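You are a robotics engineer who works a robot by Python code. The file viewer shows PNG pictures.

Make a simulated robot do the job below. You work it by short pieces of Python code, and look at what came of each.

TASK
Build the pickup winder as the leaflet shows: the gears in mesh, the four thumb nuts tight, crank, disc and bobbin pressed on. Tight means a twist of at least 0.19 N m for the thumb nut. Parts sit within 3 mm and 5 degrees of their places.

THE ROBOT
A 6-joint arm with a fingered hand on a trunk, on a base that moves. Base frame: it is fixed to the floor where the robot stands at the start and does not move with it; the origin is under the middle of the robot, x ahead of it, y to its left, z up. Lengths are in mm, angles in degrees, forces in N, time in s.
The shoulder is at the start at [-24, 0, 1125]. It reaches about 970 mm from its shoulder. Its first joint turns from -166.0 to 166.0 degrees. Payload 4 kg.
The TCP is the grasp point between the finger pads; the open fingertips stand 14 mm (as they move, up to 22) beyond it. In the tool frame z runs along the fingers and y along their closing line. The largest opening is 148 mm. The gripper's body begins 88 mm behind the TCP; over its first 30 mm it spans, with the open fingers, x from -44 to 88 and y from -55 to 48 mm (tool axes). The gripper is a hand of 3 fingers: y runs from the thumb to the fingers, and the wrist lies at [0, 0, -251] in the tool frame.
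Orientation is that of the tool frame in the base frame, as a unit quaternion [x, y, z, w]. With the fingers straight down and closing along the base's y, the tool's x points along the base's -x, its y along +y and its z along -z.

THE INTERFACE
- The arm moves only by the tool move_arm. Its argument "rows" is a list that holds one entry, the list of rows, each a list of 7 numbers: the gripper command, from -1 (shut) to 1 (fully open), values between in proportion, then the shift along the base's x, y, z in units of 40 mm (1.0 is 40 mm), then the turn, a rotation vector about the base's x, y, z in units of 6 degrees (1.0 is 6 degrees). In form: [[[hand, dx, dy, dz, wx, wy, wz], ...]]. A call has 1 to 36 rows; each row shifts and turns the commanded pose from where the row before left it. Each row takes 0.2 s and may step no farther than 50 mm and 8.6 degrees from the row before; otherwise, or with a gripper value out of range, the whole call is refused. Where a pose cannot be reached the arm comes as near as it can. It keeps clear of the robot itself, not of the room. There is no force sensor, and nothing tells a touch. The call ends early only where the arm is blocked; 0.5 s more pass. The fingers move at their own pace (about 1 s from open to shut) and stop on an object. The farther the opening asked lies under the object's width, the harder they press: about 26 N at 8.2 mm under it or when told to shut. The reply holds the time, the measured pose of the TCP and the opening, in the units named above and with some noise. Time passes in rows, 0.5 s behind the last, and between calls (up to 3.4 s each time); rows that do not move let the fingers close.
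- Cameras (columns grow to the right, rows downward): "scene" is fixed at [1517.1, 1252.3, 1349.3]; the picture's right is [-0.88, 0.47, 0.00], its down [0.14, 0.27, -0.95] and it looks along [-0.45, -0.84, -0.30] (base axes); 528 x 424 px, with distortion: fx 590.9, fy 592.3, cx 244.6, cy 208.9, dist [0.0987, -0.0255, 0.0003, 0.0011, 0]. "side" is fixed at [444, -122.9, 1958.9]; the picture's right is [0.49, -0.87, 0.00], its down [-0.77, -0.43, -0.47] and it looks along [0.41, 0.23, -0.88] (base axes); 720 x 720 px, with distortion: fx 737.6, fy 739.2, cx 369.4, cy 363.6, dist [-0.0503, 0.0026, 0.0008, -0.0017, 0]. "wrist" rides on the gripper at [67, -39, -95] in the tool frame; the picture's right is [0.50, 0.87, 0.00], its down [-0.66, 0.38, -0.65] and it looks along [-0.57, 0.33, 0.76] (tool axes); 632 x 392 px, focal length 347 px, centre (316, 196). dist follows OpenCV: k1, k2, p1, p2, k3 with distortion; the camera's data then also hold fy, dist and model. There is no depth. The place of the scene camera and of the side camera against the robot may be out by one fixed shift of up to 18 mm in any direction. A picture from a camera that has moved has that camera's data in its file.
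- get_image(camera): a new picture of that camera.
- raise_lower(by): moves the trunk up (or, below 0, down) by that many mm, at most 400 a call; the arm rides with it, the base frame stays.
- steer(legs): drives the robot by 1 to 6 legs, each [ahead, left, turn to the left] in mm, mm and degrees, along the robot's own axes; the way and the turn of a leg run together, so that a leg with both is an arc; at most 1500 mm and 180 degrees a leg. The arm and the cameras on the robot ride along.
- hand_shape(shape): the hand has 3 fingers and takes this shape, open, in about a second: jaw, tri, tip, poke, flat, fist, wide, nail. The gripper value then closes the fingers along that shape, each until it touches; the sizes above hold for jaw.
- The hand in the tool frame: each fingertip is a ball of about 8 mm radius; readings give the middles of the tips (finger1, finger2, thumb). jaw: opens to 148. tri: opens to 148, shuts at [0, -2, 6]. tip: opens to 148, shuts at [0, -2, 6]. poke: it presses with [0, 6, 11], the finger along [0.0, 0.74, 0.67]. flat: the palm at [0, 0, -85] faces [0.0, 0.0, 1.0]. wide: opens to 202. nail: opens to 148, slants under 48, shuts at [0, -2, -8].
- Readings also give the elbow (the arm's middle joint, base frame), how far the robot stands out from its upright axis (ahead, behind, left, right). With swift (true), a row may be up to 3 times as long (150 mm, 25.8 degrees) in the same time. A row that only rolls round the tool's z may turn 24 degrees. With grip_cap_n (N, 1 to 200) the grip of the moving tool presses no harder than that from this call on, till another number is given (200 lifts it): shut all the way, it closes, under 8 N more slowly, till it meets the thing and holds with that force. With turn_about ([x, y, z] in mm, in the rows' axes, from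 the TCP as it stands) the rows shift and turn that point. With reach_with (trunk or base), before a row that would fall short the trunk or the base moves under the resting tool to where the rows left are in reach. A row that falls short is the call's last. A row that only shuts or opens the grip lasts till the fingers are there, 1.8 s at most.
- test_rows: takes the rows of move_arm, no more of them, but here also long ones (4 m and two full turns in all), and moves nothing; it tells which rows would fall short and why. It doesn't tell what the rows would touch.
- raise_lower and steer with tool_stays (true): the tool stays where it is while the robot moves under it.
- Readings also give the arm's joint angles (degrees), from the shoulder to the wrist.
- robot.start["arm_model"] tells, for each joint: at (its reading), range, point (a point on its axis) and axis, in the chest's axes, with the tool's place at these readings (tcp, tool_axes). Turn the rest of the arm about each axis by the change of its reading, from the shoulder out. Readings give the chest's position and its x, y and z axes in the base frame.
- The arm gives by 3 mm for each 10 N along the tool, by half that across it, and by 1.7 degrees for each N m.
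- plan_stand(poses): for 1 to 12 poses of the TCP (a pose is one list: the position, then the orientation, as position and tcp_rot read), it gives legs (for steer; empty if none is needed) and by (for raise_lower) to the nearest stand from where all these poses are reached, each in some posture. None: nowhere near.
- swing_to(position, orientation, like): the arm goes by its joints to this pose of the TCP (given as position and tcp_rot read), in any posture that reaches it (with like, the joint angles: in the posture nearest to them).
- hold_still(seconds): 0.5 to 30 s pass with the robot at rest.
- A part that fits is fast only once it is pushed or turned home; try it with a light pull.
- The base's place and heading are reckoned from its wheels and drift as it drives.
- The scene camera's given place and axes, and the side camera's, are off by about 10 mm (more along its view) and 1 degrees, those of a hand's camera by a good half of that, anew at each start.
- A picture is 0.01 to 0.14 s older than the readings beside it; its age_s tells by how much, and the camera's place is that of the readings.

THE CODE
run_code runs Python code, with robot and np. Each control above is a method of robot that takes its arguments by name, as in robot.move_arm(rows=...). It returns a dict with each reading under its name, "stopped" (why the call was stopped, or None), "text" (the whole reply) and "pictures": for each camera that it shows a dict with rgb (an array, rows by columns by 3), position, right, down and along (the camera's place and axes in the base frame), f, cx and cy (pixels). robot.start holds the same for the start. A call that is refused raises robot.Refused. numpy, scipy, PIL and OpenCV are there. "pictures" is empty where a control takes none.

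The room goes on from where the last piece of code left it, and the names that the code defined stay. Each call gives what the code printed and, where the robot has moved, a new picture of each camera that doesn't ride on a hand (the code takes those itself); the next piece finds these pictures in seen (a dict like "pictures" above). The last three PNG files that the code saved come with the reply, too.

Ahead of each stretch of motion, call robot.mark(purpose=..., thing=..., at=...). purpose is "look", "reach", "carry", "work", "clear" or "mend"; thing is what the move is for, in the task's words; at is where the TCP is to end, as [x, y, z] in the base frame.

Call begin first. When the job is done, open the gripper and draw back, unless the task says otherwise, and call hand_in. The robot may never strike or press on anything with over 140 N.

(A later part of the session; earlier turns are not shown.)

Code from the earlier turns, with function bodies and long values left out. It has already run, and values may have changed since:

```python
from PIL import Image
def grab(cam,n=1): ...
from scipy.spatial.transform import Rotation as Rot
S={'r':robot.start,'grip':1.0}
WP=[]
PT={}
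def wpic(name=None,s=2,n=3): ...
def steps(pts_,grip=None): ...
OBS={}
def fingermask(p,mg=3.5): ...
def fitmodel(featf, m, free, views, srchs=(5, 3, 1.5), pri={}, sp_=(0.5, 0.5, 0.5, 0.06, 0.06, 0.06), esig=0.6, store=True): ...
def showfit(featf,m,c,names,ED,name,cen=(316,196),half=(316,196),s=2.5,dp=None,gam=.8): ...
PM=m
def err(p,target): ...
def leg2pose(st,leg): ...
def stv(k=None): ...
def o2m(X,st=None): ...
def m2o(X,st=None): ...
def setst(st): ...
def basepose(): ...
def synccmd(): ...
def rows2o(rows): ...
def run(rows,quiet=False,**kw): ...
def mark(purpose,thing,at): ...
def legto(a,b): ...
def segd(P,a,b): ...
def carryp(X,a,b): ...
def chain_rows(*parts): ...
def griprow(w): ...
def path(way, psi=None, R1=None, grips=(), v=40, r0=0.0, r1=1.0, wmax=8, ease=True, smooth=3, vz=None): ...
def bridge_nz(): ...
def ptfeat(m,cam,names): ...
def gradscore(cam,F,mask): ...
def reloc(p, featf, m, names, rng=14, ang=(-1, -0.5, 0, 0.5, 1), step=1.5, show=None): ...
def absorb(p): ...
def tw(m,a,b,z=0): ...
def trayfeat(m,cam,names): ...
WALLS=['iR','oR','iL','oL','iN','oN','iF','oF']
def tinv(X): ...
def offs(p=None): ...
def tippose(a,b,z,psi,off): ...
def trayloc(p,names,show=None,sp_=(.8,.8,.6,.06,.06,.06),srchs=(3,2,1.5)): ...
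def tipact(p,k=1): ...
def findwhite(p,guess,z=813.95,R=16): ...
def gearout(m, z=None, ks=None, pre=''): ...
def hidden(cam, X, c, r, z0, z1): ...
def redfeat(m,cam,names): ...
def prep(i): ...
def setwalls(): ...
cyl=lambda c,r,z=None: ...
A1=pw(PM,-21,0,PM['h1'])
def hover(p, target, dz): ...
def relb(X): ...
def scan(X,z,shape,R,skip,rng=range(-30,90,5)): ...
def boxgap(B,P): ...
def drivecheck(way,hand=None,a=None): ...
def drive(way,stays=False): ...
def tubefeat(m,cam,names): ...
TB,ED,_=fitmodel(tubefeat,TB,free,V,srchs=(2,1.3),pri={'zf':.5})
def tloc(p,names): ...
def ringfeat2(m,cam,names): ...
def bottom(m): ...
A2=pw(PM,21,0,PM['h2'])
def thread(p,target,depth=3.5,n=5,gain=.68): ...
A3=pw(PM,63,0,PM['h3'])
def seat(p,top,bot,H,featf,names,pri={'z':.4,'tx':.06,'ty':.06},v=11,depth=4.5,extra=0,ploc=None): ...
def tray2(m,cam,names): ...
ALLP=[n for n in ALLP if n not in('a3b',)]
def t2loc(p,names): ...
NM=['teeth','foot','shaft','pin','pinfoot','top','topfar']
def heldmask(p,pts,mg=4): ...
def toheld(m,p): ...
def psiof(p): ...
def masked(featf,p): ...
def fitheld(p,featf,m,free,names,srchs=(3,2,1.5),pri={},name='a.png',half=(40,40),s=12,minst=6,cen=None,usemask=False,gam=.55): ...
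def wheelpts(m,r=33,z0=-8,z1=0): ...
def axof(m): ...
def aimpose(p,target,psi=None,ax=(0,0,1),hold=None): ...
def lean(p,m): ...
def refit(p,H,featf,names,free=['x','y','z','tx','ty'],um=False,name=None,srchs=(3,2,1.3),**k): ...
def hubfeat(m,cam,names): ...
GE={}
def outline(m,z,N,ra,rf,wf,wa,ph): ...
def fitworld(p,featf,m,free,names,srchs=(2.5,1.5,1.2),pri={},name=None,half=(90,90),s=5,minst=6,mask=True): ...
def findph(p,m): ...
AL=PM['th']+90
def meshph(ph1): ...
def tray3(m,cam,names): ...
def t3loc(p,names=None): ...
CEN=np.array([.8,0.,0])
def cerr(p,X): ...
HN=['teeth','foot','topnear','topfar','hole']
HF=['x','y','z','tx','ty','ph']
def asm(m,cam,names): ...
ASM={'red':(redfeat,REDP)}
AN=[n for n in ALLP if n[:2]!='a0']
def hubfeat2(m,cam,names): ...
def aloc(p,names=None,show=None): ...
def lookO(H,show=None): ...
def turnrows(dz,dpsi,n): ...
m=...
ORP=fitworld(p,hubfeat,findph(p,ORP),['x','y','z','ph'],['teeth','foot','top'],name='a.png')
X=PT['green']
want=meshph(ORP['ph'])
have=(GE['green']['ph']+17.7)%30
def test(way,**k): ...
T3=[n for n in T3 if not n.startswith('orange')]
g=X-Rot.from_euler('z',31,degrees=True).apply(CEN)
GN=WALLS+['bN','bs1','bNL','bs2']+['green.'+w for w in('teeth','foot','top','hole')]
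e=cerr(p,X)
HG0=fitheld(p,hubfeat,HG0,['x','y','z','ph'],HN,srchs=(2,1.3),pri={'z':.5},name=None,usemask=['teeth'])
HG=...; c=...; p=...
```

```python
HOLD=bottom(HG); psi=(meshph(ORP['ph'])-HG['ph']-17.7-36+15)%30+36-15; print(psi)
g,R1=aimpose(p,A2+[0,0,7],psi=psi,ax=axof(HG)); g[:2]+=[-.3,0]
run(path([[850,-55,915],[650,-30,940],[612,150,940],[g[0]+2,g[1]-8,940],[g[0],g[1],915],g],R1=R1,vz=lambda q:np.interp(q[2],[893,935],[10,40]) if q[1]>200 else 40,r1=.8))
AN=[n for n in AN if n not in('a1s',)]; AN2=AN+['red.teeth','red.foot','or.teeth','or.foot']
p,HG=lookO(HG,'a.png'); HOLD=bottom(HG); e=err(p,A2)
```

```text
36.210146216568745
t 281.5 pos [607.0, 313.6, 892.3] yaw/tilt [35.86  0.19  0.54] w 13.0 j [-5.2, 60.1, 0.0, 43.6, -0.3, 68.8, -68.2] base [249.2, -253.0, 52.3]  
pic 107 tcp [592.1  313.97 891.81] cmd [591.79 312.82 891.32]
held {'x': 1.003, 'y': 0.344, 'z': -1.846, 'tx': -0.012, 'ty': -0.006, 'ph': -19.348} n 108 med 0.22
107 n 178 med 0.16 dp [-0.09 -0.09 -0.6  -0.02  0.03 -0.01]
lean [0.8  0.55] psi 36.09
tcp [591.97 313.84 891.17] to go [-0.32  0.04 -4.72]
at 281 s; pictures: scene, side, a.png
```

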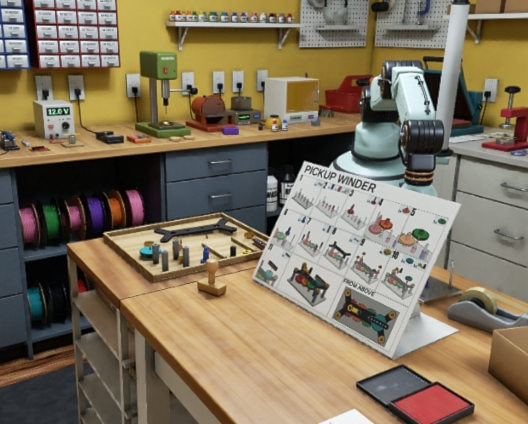

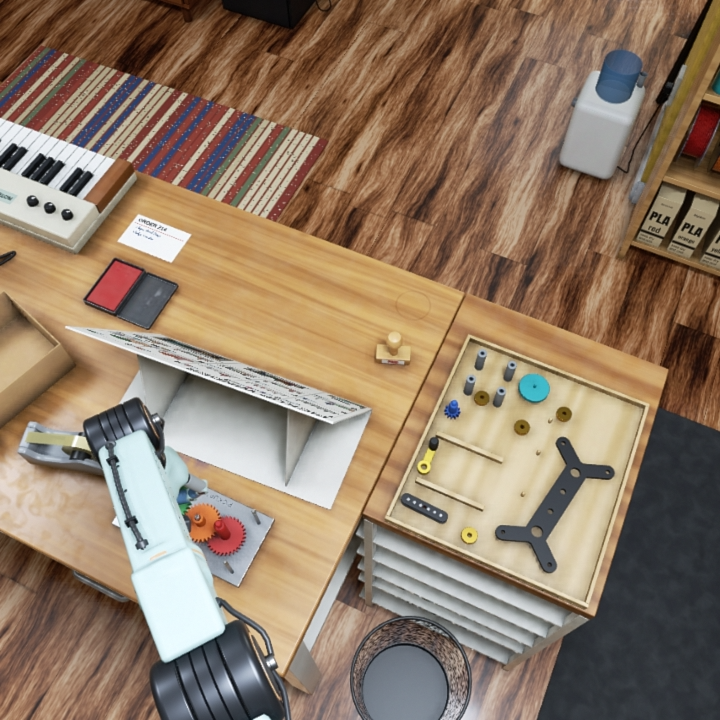

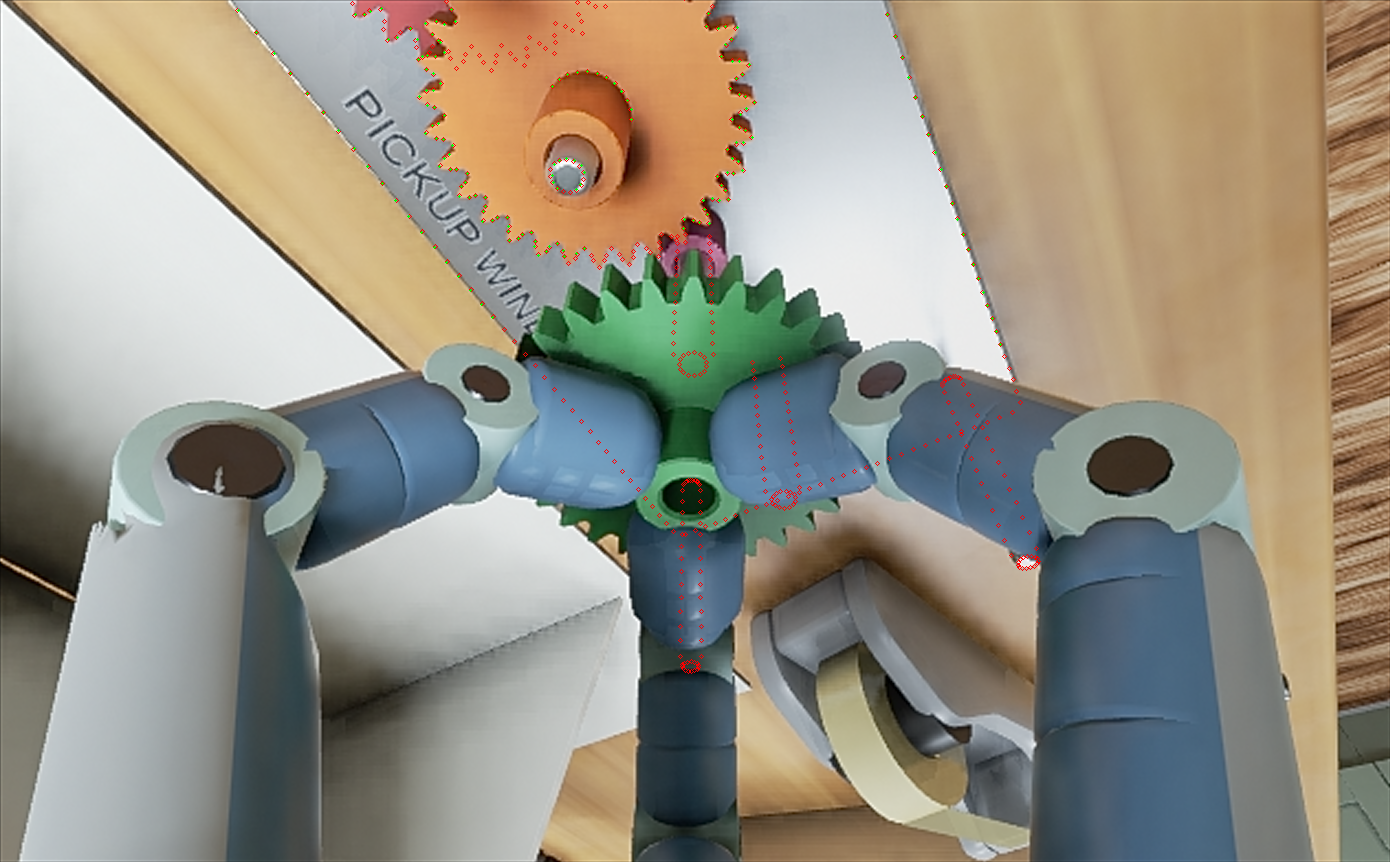

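```python
thread(p,A2,depth=5,n=5,gain=.5)
p,m=lookO(HG); e=err(p,A2); d=bottom(m)-bottom(HG); print(d)
if e[2]>3.5 and np.linalg.norm(d)<1.8:
    g=hover(p,[A2[0],A2[1],835.8+2.],0); run(path([[S['cp'][0]+.4*e[0],S['cp'][1]+.4*e[1],g[2]]],v=8))
    p,HG=lookO(m,'a.png'); HOLD=bottom(HG); err(p,[A2[0],A2[1],835.8])
    ORP=fitworld(p,hubfeat,ORP,['ph','x','y'],['teeth','foot'],pri={'x':.3,'y':.3}); print('want',meshph(ORP['ph']),'have',(HG['ph']+17.7+psiof(p))%30)
```

```text
t 282.7 pos [607.2, 316.0, 881.8] yaw/tilt [35.86  0.19  0.54] w 12.9 j [-5.1, 61.0, 0.0, 43.6, -0.3, 67.9, -68.2] base [249.2, -253.0, 52.3]  
pic 108 tcp [592.61 314.33 880.91] cmd [591.63 312.84 881.6 ]
held {'x': 1.259, 'y': 0.592, 'z': -2.102, 'tx': -0.001, 'ty': 0.013, 'ph': -19.215} n 105 med 0.22
108 n 167 med 0.15 dp [-0.58 -0.21 -0.37 -0.02  0.02  0.02]
lean [ 0.93 -0.73] psi 36.08
tcp [591.97 314.1  880.51] to go [-0.32 -0.22  5.94]
[ 0.46  0.59 -0.26]
t 284.0 pos [606.5, 315.3, 859.6] yaw/tilt [35.86  0.19  0.54] w 12.9 j [-5.1, 62.7, 0.0, 43.8, -0.3, 66.1, -68.2] base [249.2, -253.0, 52.3]  
pic 109 tcp [592.27 313.65 859.38] cmd [591.5  312.75 858.64]
held {'x': 1.416, 'y': 0.945, 'z': -1.913, 'tx': -0.006, 'ty': -0.002, 'ph': -22.002} n 107 med 0.21
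109 n 187 med 0.17 dp [-0.59  0.1  -0.12  0.02  0.01  0.  ]
lean [0.71 0.15] psi 36.04
tcp [591.67 313.78 859.28] to go [-0.02 -0.76 -3.67]
fit {'ph': 5.12, 'x': 595.88, 'y': 273.65} n 109 med 0.15
want 3.431506554575492 have 1.7392311952874095
at 284 s; pictures: scene, side, a.png
```

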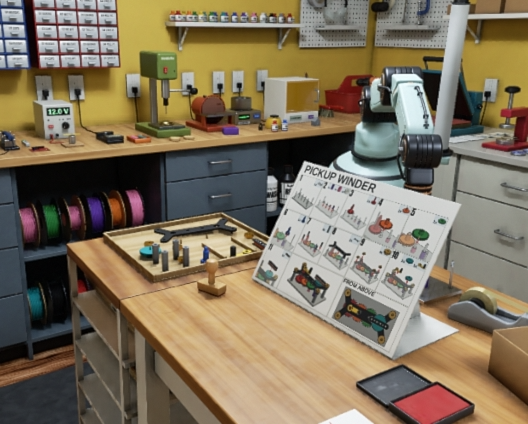

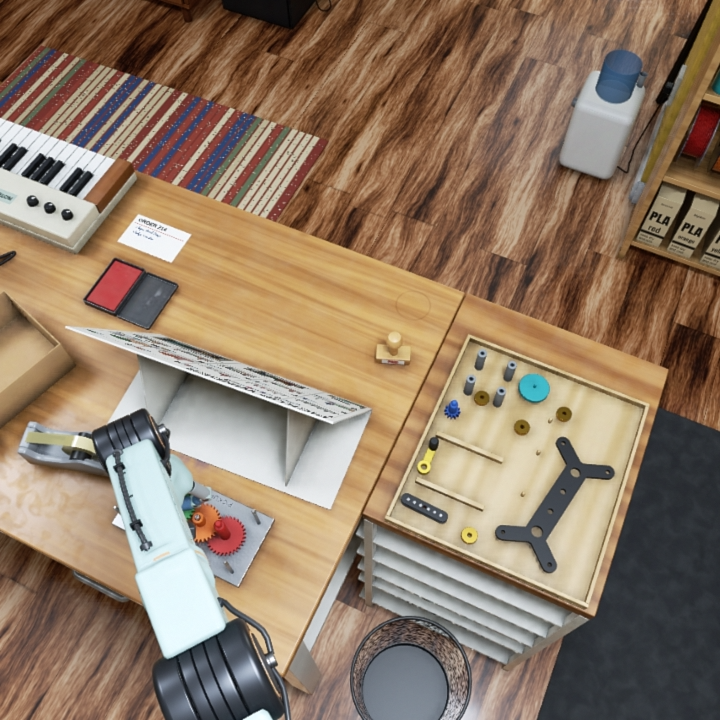

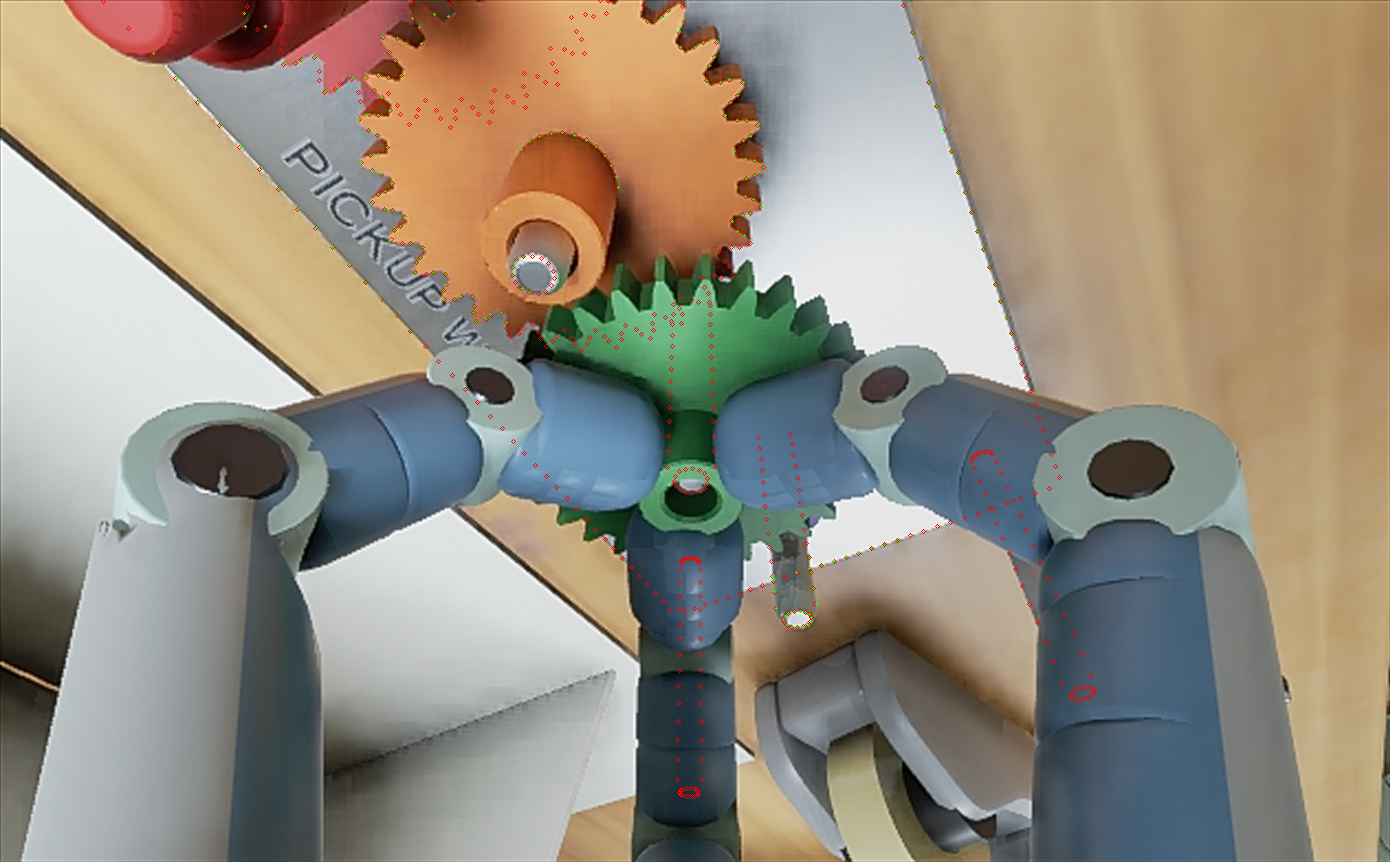

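```python
run(turnrows([-1.5,-1.5,-1.5,-1.5],1.4,4))
p,m=lookO(HG); HOLD=bottom(m); e=err(p,[A2[0],A2[1],835.8]); print('off',offs(),'slid',m['z']-HG['z'])
ORP=fitworld(p,hubfeat,ORP,['ph','x','y'],['teeth','foot'],pri={'x':.3,'y':.3}); print('want',meshph(ORP['ph']),'have',(m['ph']+17.7+psiof(p))%30)
if e[2]>1.6:
    g=hover(p,[A2[0],A2[1],828.1],-.2); run(path([[S['cp'][0],S['cp'][1],g[2]]],v=2.5))
    p,m=lookO(m,'a.png'); HOLD=bottom(m); e=err(p,[A2[0],A2[1],828.1]); print('off',offs(),'slid',m['z']-HG['z'])
    ORP=fitworld(p,hubfeat,ORP,['ph','x','y'],['teeth','foot'],pri={'x':.3,'y':.3}); print('want',meshph(ORP['ph']),'have',(m['ph']+17.7+psiof(p))%30)
```

```text
t 285.4 pos [606.1, 314.4, 853.2] yaw/tilt [37.34  0.22  0.44] w 12.9 j [-5.2, 63.0, 0.0, 44.1, -0.3, 65.3, -69.6] base [249.2, -253.0, 52.3]  
pic 110 tcp [591.23 314.01 853.24] cmd [591.5  312.75 852.64]
held {'x': 1.624, 'y': 0.736, 'z': -1.532, 'tx': -0.003, 'ty': -0.006, 'ph': -21.546} n 100 med 0.18
110 n 181 med 0.26 dp [-0.01 -0.34 -0.55 -0.    0.05 -0.09]
lean [0.35 0.15] psi 37.48
tcp [591.27 313.61 852.65] to go [ 0.01 -0.56  2.58]
off [-0.23  0.86  0.01] slid 0.3813183237831854
fit {'ph': 5.37, 'x': 595.8, 'y': 273.68} n 107 med 0.15
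want 2.7857758598934765 have 3.6374621094248596
t 286.3 pos [606.8, 314.5, 847.8] yaw/tilt [37.34  0.22  0.44] w 12.9 j [-5.1, 63.7, 0.0, 43.5, -0.3, 65.2, -69.7] base [249.2, -253.0, 52.3]  
pic 111 tcp [592.5  313.8  848.28] cmd [591.5  312.75 847.32]
held {'x': 1.146, 'y': 0.669, 'z': -1.375, 'tx': -0.006, 'ty': -0.004, 'ph': -21.138} n 91 med 0.17
111 n 188 med 0.27 dp [-0.97  0.27 -0.86 -0.01  0.06 -0.09]
lean [0.53 0.15] psi 37.51
tcp [591.54 313.99 847.38] to go [ 0.12 -0.6  -0.  ]
off [0.05 1.24 0.05] slid 0.5374565155413615
fit {'ph': 5.4, 'x': 595.78, 'y': 273.71} n 103 med 0.18
want 2.7322007556642234 have 4.070726421573852
at 286 s; pictures: scene, side, a.png
```

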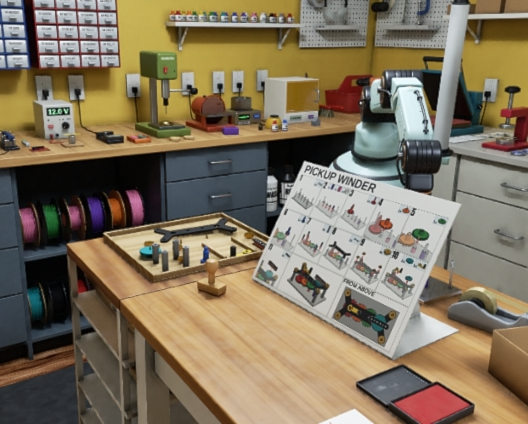

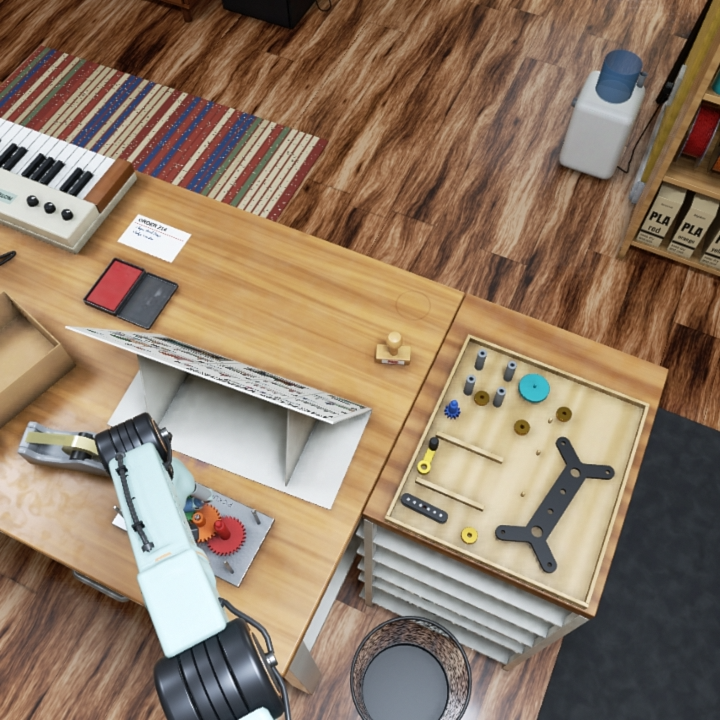

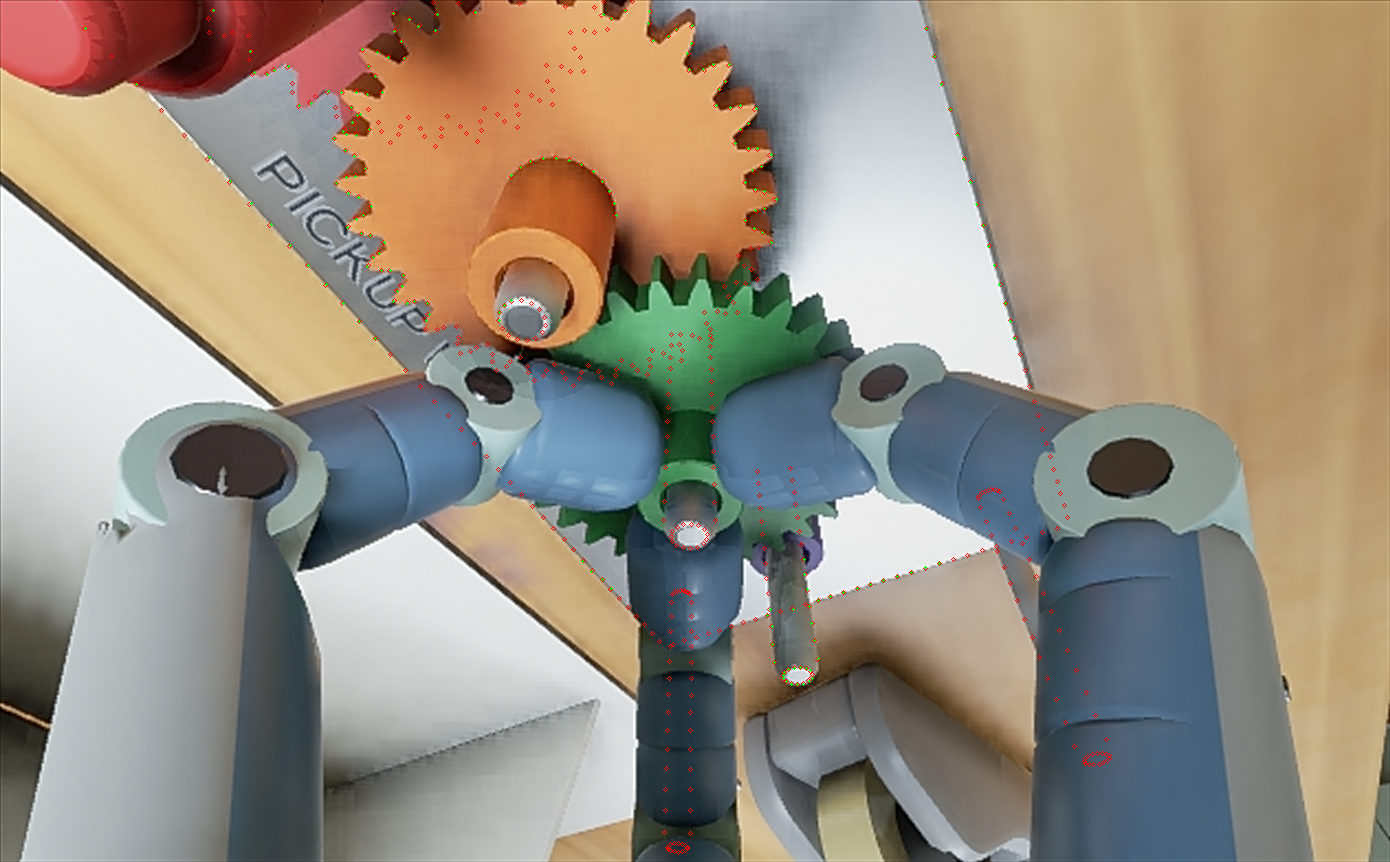

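```python
c=S['cp'].copy(); GRP=dict(GE['green'],x=A2[0],y=A2[1],z=828.1+17.7,ph=(m['ph']+psiof(p)))
mark('clear','green gear',(602,225,932))
run(chain_rows(lambda:griprow(22),lambda:path([[c[0],c[1],885],[c[0],c[1],925],[602,225,932]],psi=12,r0=.4,v=30)))
p=wpic('b.png'); aloc(p)
GRP=fitworld(p,hubfeat,findph(p,GRP),['x','y','z','ph'],['teeth','foot','top'],name='a.png',pri={'x':.5,'y':.5,'z':.5}); ASM['gr']=(hubfeat,GRP); print(A2)
BL=dict(x=PT['blue'][0],y=PT['blue'][1],z=815.5,N=12,ra=13.9,rf=9.6,wf=1.6,wa=.55,ph=0.,rs=7.2,h1=24.,h2=35.,rp=4.8,ch=1.07)
cams={i:prep(i) for i in(62,63,74,75,104)}; best=(-1,)
for z in(814.5,815.5,816.5):
  for dx in np.arange(-1,1.1,1):
    for dy in np.arange(-1,2.1,1):
      for ph in np.arange(0,30,2.):
        m=dict(BL,x=BL['x']+dx,y=BL['y']+dy,z=z,ph=ph); F={'t':gearout(m)}; s_=sum(gradscore(cams[i],F,fingermask(WP[i])) for i in cams)
        if s_>best[0]: best=(s_,m)
BL,ED,_=fitmodel(redfeat,best[1],['x','y','z','ph','ra','rf','wf','wa','rs','h1','h2','rp'],{i:NM for i in(62,63,74,75,94,104)},srchs=(3,2,1.5,1.2),store=False,sp_=(.5,.5,.3,.04,.04,.04))
print({k:round(float(v),2) for k,v in BL.items()})
showfit(redfeat,BL,63,NM,ED[63],'c.png',(452,80),(62,68),7)
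drivecheck([(335,-565,62),(845,-617,91)])
```

```text
t 289.2 pos [616.1, 226.4, 933.7] yaw/tilt [11.71 -0.44 -0.16] w 21.3 j [-0.4, 43.4, 0.0, 70.4, -0.5, 58.7, -48.7] base [249.2, -253.0, 52.3]  
pic 112 tcp [601.84 225.6  933.07] cmd [602. 225. 932.]
112 n 414 med 0.20 dp [-0.62  0.7  -1.09 -0.03 -0.01  0.  ]
fit {'x': 592.19, 'y': 314.94, 'z': 846.15, 'ph': 16.17} n 32 med 0.07
[591.99 314.58 866.7 ]
62 n 120 med 0.17 dp [-0.4   0.19  0.06 -0.    0.01 -0.  ]
63 n 130 med 0.17 dp [-0.17  0.14  0.17  0.    0.    0.  ]
74 n 136 med 0.18 dp [ 0.99 -0.4  -0.05 -0.01 -0.02 -0.01]
75 n 42 med 0.15 dp [-0.13 -0.29 -0.03 -0.01  0.    0.01]
94 n 92 med 0.18 dp [ 0.17 -0.57 -0.3  -0.02  0.   -0.  ]
104 n 125 med 0.15 dp [-0.45  0.93  0.15  0.02 -0.    0.02]
{'x': 973.58, 'y': 16.84, 'z': 816.29, 'N': 12.0, 'ra': 13.75, 'rf': 9.49, 'wf': 1.57, 'wa': 0.97, 'ph': 19.35, 'rs': 7.3, 'h1': 24.96, 'h2': 33.98, 'rp': 4.38, 'ch': 1.07}
legs [[-209.0, -250.0, 9.0], [69.0, -514.0, 29.0]] box gaps bin/cart/table [[-24, 93, 157], [110, 35, 355]] round cart 292 | hand-leaflet 145 hand ends [832. -15. 932.] min y -629
at 289 s; pictures: scene, side, b.png, a.png, c.png
```

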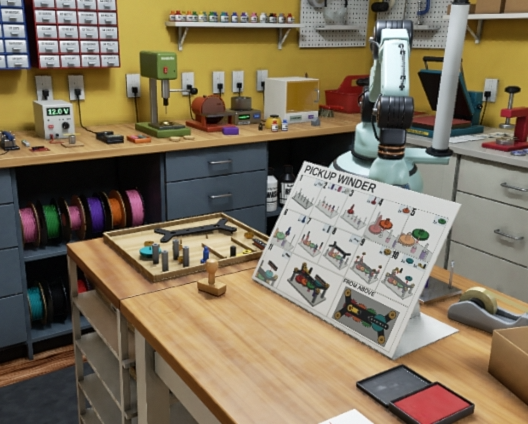

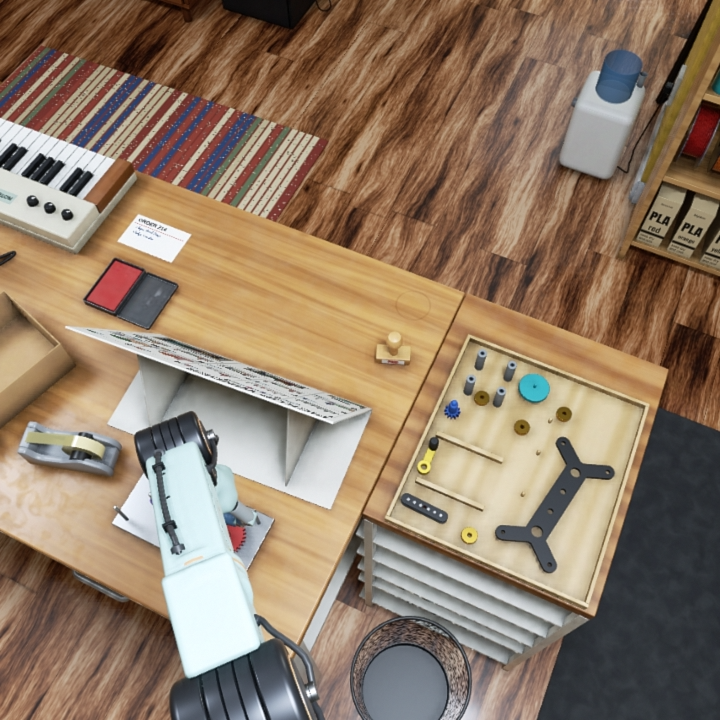

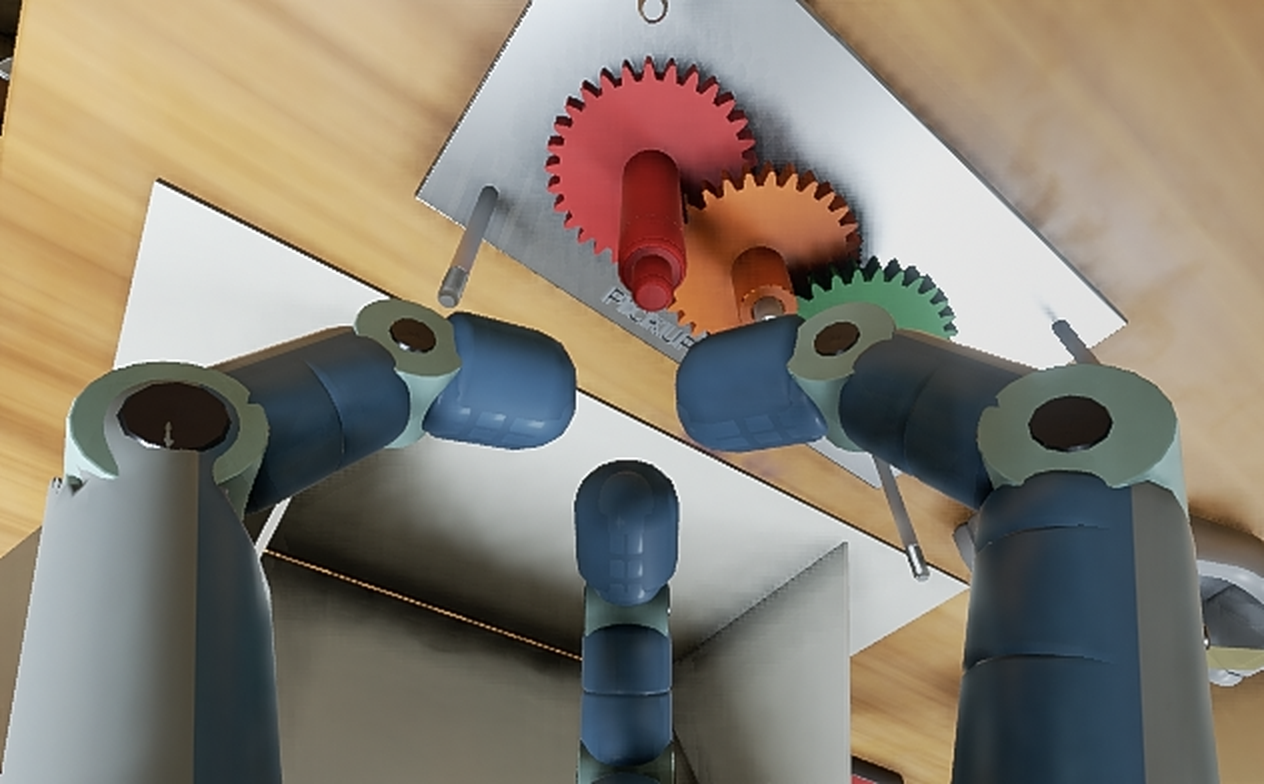

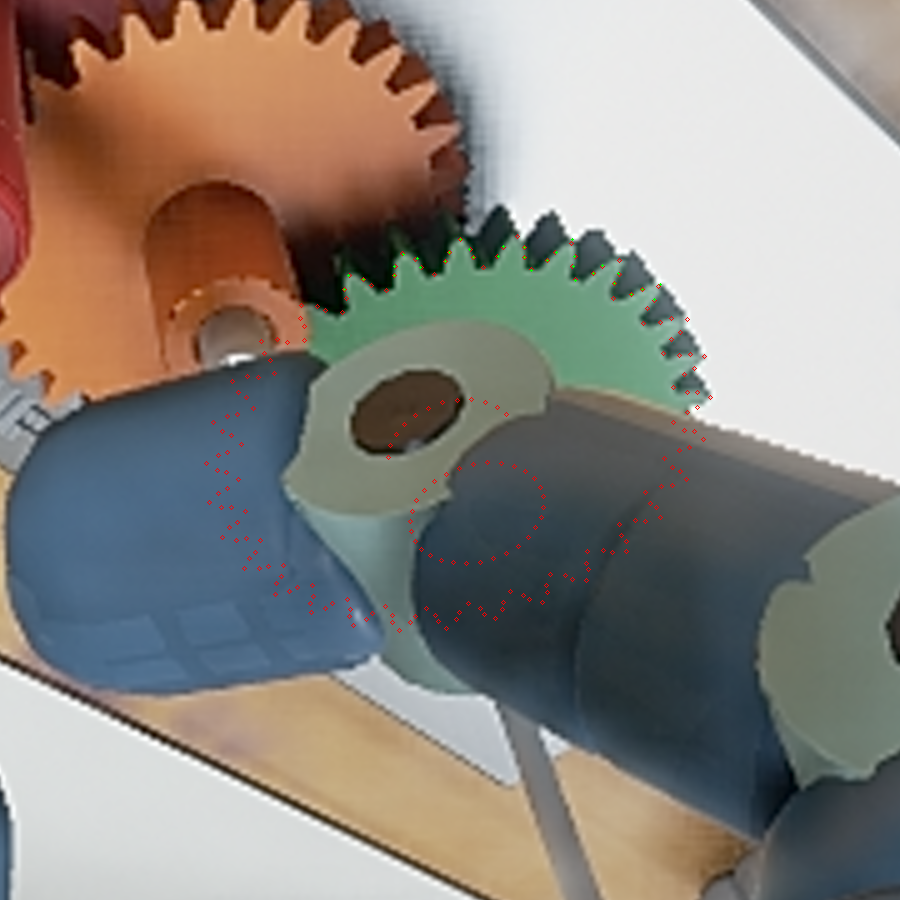

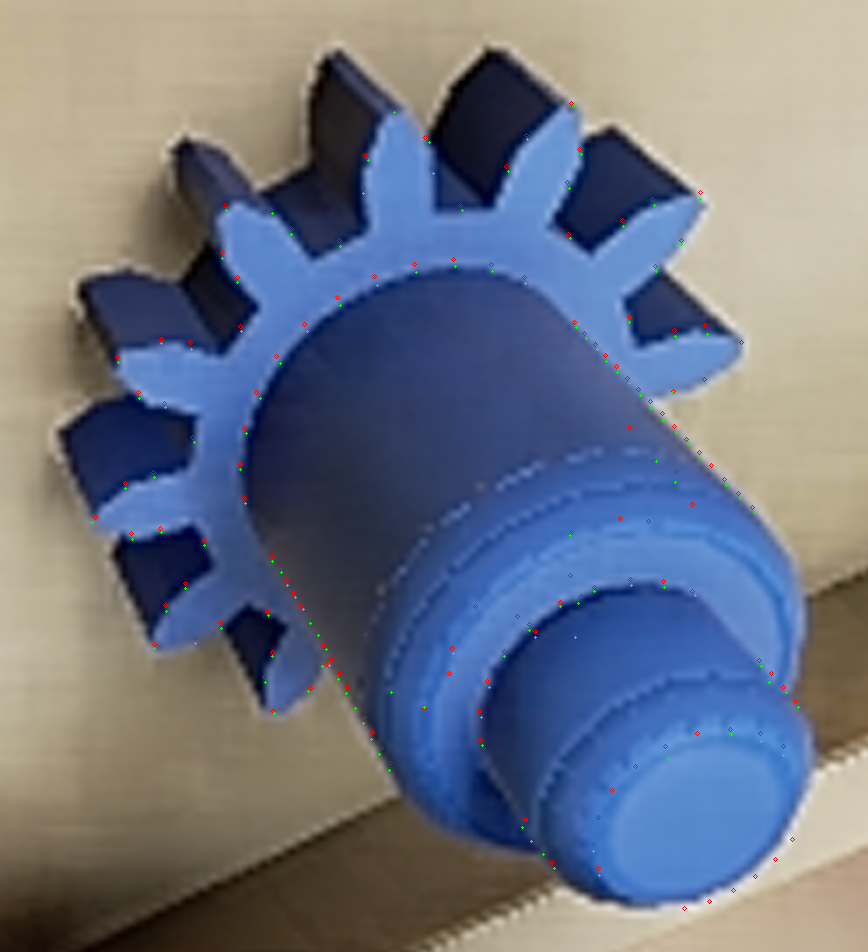

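```python
import inspect
print('T3',T3); print('GE',GE); print('TB',TB); print('BL',BL); print('NM',NM); print('AN',AN,'AN2',AN2,'ALLP',ALLP); print({k:v[1] for k,v in ASM.items()}); print(list(OBS.keys())); print('PM',PM); print('A3',A3,'AL',AL,'HOLD',HOLD,'CEN',CEN); print('WALLS',WALLS); print(S['cp'],basepose(),S['r']['joints'] if 'joints' in S['r'] else S['r'].keys())
```

```text
T3 ['iR', 'oR', 'iL', 'oL', 'iN', 'oN', 'iF', 'oF', 'bFR', 'bFL', 'bF', 'bs1', 'bs2', 'nut2', 'a:o', 'a:i', 'a:s', 'b:o', 'b:i', 'b:s', 'c:o', 'c:i', 'c:s', 'd:o', 'd:i', 'd:s', 'green.teeth', 'green.foot', 'green.top', 'green.hole']
GE {'orange': {'N': 30, 'ra': 31.9, 'rf': 27.65, 'wf': 2.06, 'wa': 0.81, 'rs': np.float64(8.331522345550667), 'ri': np.float64(4.1778076328453055), 'x': np.float64(969.9703213172195), 'y': np.float64(-43.932962207367495), 'z': np.float64(823.5053791873064), 'ph': np.float64(0.9091549742253572), 'h1': np.float64(23.018348132057156), 'pin': 23.0}, 'green': {'N': 30, 'ra': 31.9, 'rf': 27.65, 'wf': 2.06, 'wa': 0.81, 'rs': np.float64(8.267615733437216), 'ri': np.float64(4.188483674078039), 'x': np.float64(874.7146188267167), 'y': np.float64(-50.34107208694274), 'z': np.float64(823.8507354338617), 'ph': np.float64(9.58195231319546), 'h1': np.float64(13.156302181492691), 'pin': 17.7}}
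TB {'pinkx': np.float64(1032.0672664107185), 'pinky': np.float64(38.00718406323744), 'pinkz': np.float64(823.0527413096719), 'purplex': np.float64(1108.3049373419294), 'purpley': np.float64(8.24314255744605), 'purplez': np.float64(833.2542032069471), 'ax': np.float64(1078.0324097108646), 'ay': np.float64(15.885183343287162), 'az': np.float64(855.2064662042507), 'bx': np.float64(1082.7365150043884), 'by': np.float64(-38.604345178748055), 'bz': np.float64(855.0826013468416), 'cx': np.float64(1023.4119493453406), 'cy': np.float64(11.110368393376755), 'cz': np.float64(855.2624756851751), 'dx': np.float64(1029.0493068327628), 'dy': np.float64(-43.73282093898227), 'dz': np.float64(855.3889073456385), 'rs': np.float64(7.916952130447744), 'rp': np.float64(7.9745546672803505), 'ris': np.float64(3.6669984337866834), 'rip': np.float64(3.3392759386529347), 'zf': np.float64(805.8762005970164)}
BL {'x': np.float64(973.5812752740654), 'y': np.float64(16.843187783092194), 'z': np.float64(816.2861159106702), 'N': 12, 'ra': np.float64(13.751420093665184), 'rf': np.float64(9.487306368068712), 'wf': np.float64(1.5654739275305323), 'wa': np.float64(0.9739492822761775), 'ph': np.float64(19.35363929510027), 'rs': np.float64(7.302307838003777), 'h1': np.float64(24.96005768572165), 'h2': np.float64(33.97531832057185), 'rp': np.float64(4.379553902875515), 'ch': 1.07}
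NM ['teeth', 'foot', 'shaft', 'pin', 'pinfoot', 'top', 'topfar']
AN ['eN', 'eF', 'eR', 'eL', 'a1t', 'a2s', 'a2t', 'a3s', 'a3t', 'sNRs', 'sNRb', 'sNRt', 'sFRs', 'sFRb', 'sFRt', 'sNLs', 'sNLb', 'sNLt', 'sFLs', 'sFLb', 'sFLt'] AN2 ['eN', 'eF', 'eR', 'eL', 'a1t', 'a2s', 'a2t', 'a3s', 'a3t', 'sNRs', 'sNRb', 'sNRt', 'sFRs', 'sFRb', 'sFRt', 'sNLs', 'sNLb', 'sNLt', 'sFLs', 'sFLb', 'sFLt', 'red.teeth', 'red.foot', 'or.teeth', 'or.foot'] ALLP ['eN', 'eF', 'eR', 'eL', 'a0s', 'a0t', 'a1s', 'a1t', 'a2s', 'a2t', 'a3s', 'a3t', 'sNRs', 'sNRb', 'sNRt', 'sFRs', 'sFRb', 'sFRt', 'sNLs', 'sNLb', 'sNLt', 'sFLs', 'sFLb', 'sFLt']
{'red': {'x': np.float64(599.2348747657644), 'y': np.float64(230.73334895147804), 'z': np.float64(826.0759639206873), 'N': 30, 'ra': np.float64(31.888924312884487), 'rf': np.float64(27.648516622022328), 'wf': np.float64(2.055257153717037), 'wa': np.float64(0.8075110139480963), 'ph': np.float64(7.8250595207983595), 'rs': np.float64(8.26755373631311), 'h1': np.float64(56.053971053876595), 'h2': np.float64(67.1020157706076), 'rp': np.float64(4.8236773623655465), 'ch': np.float64(1.0745116752610042)}, 'or': {'N': 30, 'ra': 31.9, 'rf': 27.65, 'wf': 2.06, 'wa': 0.81, 'rs': np.float64(8.331522345550667), 'ri': np.float64(4.1778076328453055), 'x': np.float64(595.8377753553568), 'y': np.float64(273.6696875680391), 'z': np.float64(835.3689958979264), 'ph': np.float64(5.143271717837394), 'h1': np.float64(23.018348132057156), 'pin': 23.0}, 'gr': {'N': 30, 'ra': 31.9, 'rf': 27.65, 'wf': 2.06, 'wa': 0.81, 'rs': np.float64(8.267615733437216), 'ri': np.float64(4.188483674078039), 'x': np.float64(592.1879431742921), 'y': np.float64(314.94053514183395), 'z': np.float64(846.154753394959), 'ph': np.float64(16.173615992837643), 'h1': np.float64(13.156302181492691), 'pin': 17.7}}
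['wallN', 'wallR', 'bridge', 'wallL', 'wallF', 'nut3', 'post a', 'post b', 'post c', 'post d', 'blue', 'green', 'teal', 'nut1', 'nut2', 'nut4', 'ax0', 'ax1', 'ax2', 'ax3', 'sNR', 'sFR', 'sNL', 'sFL', 'redP', 'orP']
PM {'x': np.float64(593.6914946948956), 'y': np.float64(293.6468223127024), 'th': np.float64(4.634736510249781), 'z': np.float64(810.9907949466042), 'a': np.float64(116.30794856678892), 'b': np.float64(58.42810233452182), 'u0': -63, 'u1': -21, 'u2': 21, 'u3': 63, 'ra': np.float64(3.913461694965225), 'h0': np.float64(55.70903405972539), 'h1': np.float64(55.70903405972539), 'h2': np.float64(55.70903405972539), 'h3': np.float64(55.70903405972539), 'su': 97.4, 'sv': 42.7, 'rs': np.float64(2.7703296647816646), 'hs': np.float64(65.64082190565097)}
A3 [588.6  356.44 866.7 ] AL 94.63473651024978 HOLD [  1.05   0.6  -19.28] CEN [0.8 0.  0. ]
WALLS ['iR', 'oR', 'iL', 'oL', 'iN', 'oN', 'iF', 'oF']
[602. 225. 932.] [ 237.81 -254.81   52.6 ] dict_keys(['stopped', 'text', 'time_s', 'position', 'tcp_rot', 'width', 'shape', 'fingertips', 'joint angles', 'elbow', "joints allow a turn about the tool's z of", 'trunk travel left (down, up)', 'robot x, y, heading', 'stands out', 'chest position', 'chest axes', 'pictures'])
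at 289 s; pictures: none, as the robot has not moved
```

```python
import os
print([f for f in os.listdir('.') if f.endswith('.png')])
for c,n in(('side','a.png'),('scene','b.png')):
    q=grab(c,3); Image.fromarray(q['rgb']).resize((q['rgb'].shape[1]*2,q['rgb'].shape[0]*2),Image.LANCZOS).save(n)
Image.fromarray(WP[-1]['rgb']).resize((1264,784),Image.LANCZOS).save('c.png')
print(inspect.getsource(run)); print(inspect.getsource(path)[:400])
```

```text
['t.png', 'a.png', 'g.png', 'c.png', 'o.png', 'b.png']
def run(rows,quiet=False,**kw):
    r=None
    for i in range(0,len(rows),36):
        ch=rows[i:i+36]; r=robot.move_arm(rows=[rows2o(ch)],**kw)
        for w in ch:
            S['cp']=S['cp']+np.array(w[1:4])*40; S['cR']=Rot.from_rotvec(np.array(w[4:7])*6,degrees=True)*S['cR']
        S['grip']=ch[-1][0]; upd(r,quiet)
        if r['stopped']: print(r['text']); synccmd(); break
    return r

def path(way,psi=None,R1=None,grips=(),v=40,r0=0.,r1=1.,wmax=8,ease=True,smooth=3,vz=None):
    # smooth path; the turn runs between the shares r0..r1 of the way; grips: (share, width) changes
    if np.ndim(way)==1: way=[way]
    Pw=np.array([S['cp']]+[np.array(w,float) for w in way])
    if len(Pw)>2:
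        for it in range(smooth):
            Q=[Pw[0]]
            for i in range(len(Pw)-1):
at 289 s; pictures: a.png, b.png, c.png
```

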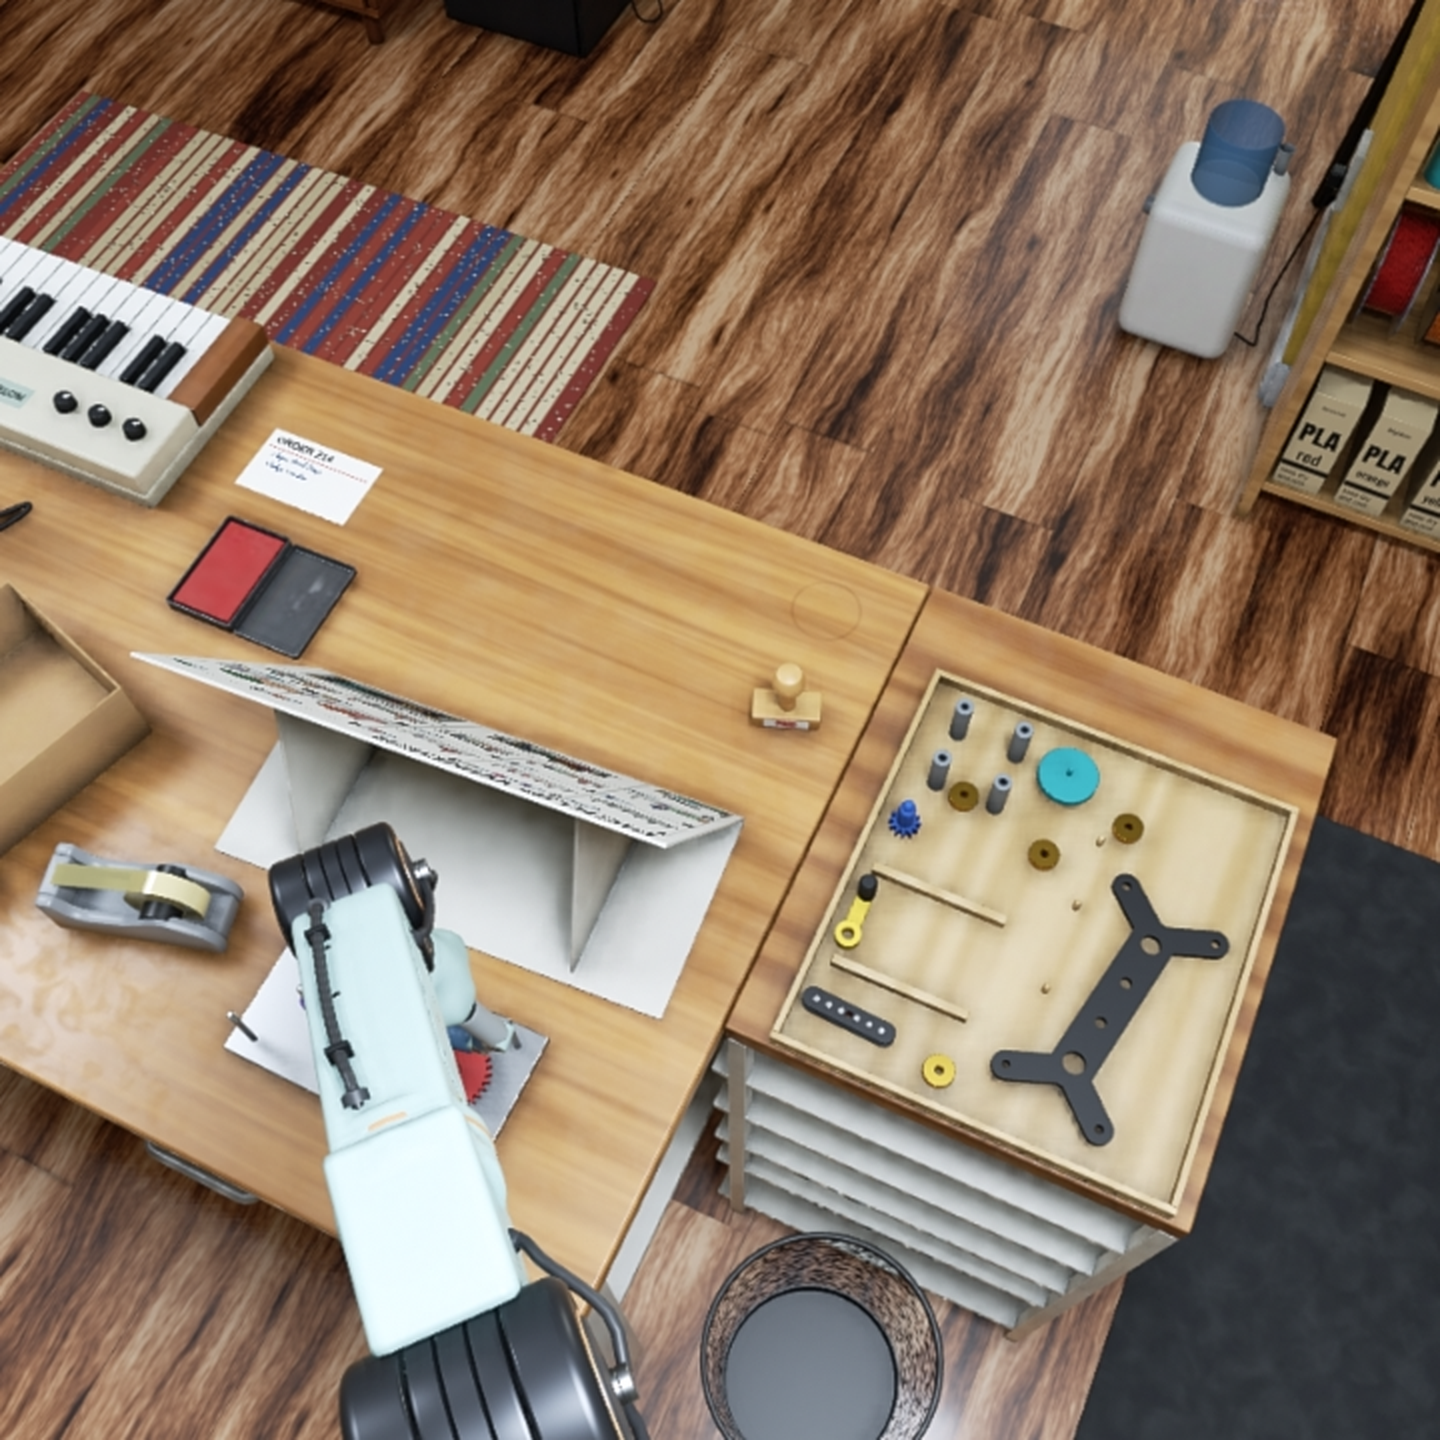

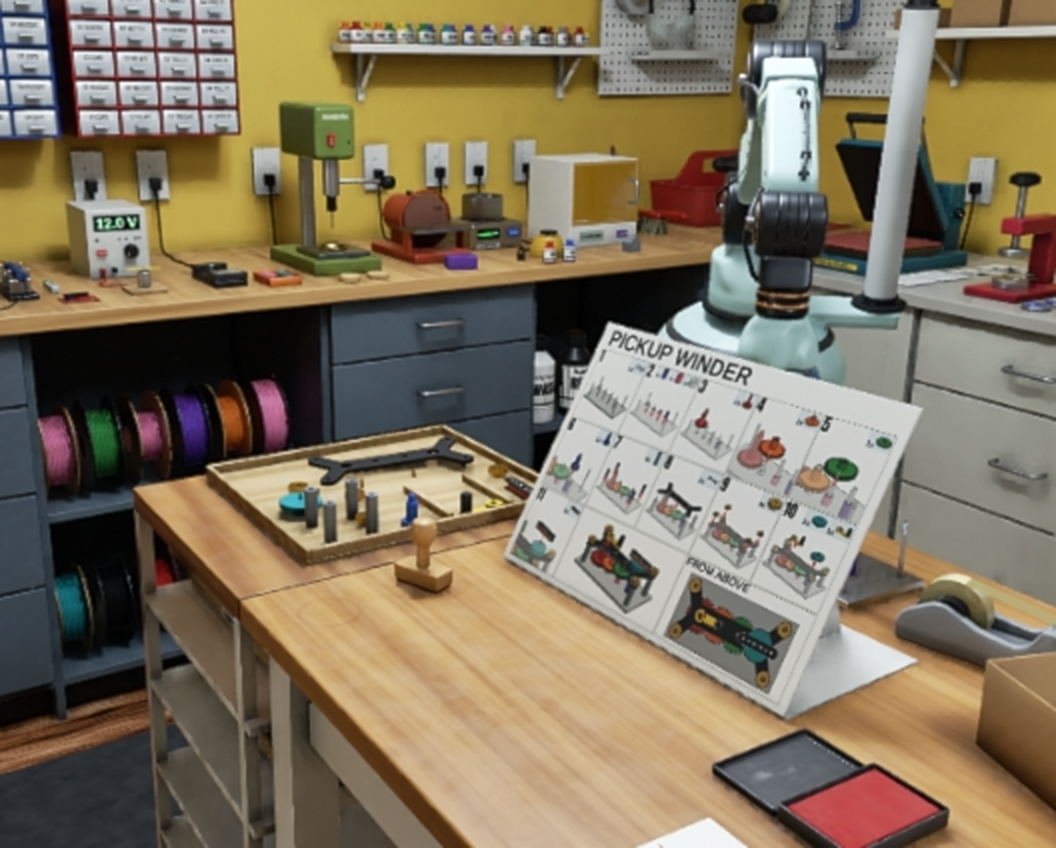

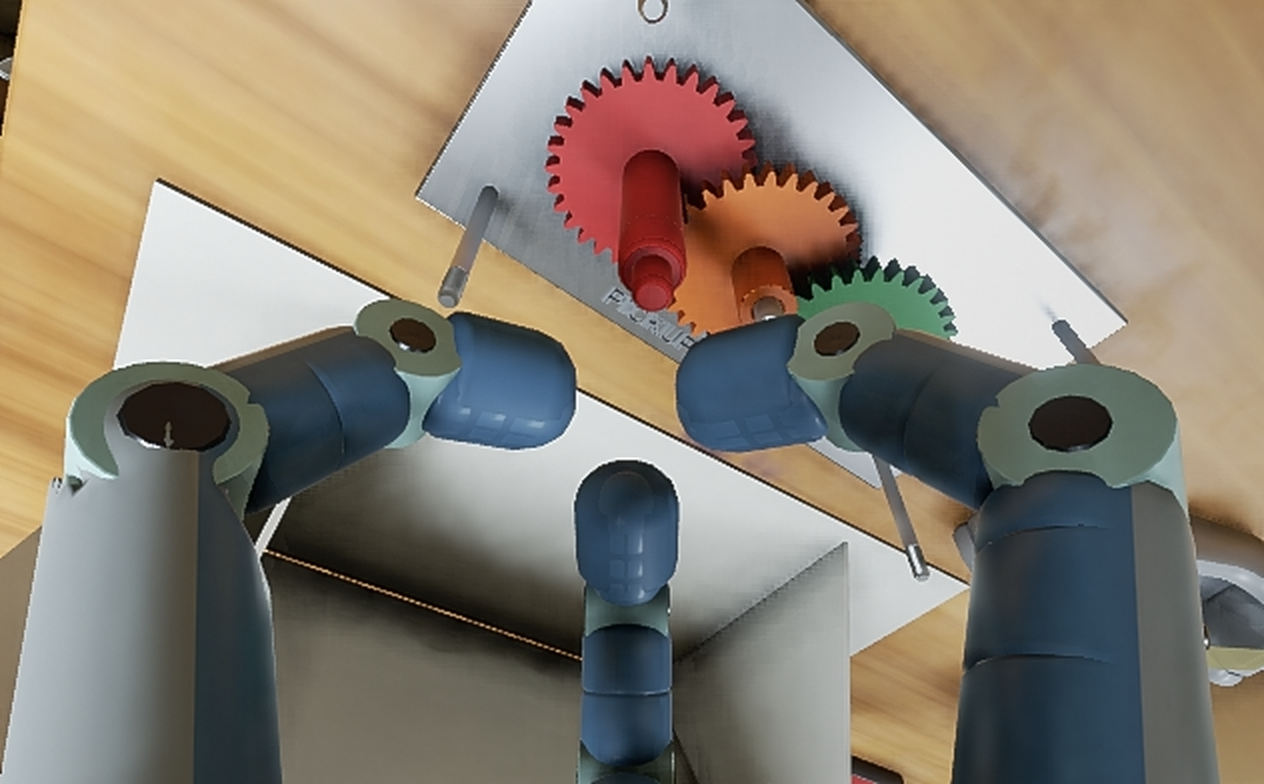

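```python
T3=[n for n in T3 if not n.startswith('green')]; OBS.pop('green',None)
BX=np.array([BL['x'],BL['y'],BL['z']])
mark('reach','blue gear',[BX[0],BX[1],825])
drive([(335,-565,62),(845,-617,91)])
p=wpic('a.png')
```

```text
legs [[-209.0, -250.0, 9.0], [69.0, -514.0, 29.0]] box gaps bin/cart/table [[-24, 93, 157], [110, 35, 355]] round cart 292 | hand-leaflet 145 hand ends [832. -15. 932.] min y -629
t 296.6 pos [834.6, -6.3, 930.9] yaw/tilt [52.21  0.05 -0.36] w 21.3 j [-0.4, 43.5, 0.0, 70.4, -0.5, 58.6, -48.7] base [865.4, -610.1, 93.0]  
base [ 855.86 -608.7    93.3 ] cp [821.92  -5.07 930.9 ] psi cmd [52.51  0.   -0.  ]
pic 113 tcp [821.83  -5.45 931.68] cmd [821.92  -5.07 930.9 ]
at 297 s; pictures: scene, side, a.png
```

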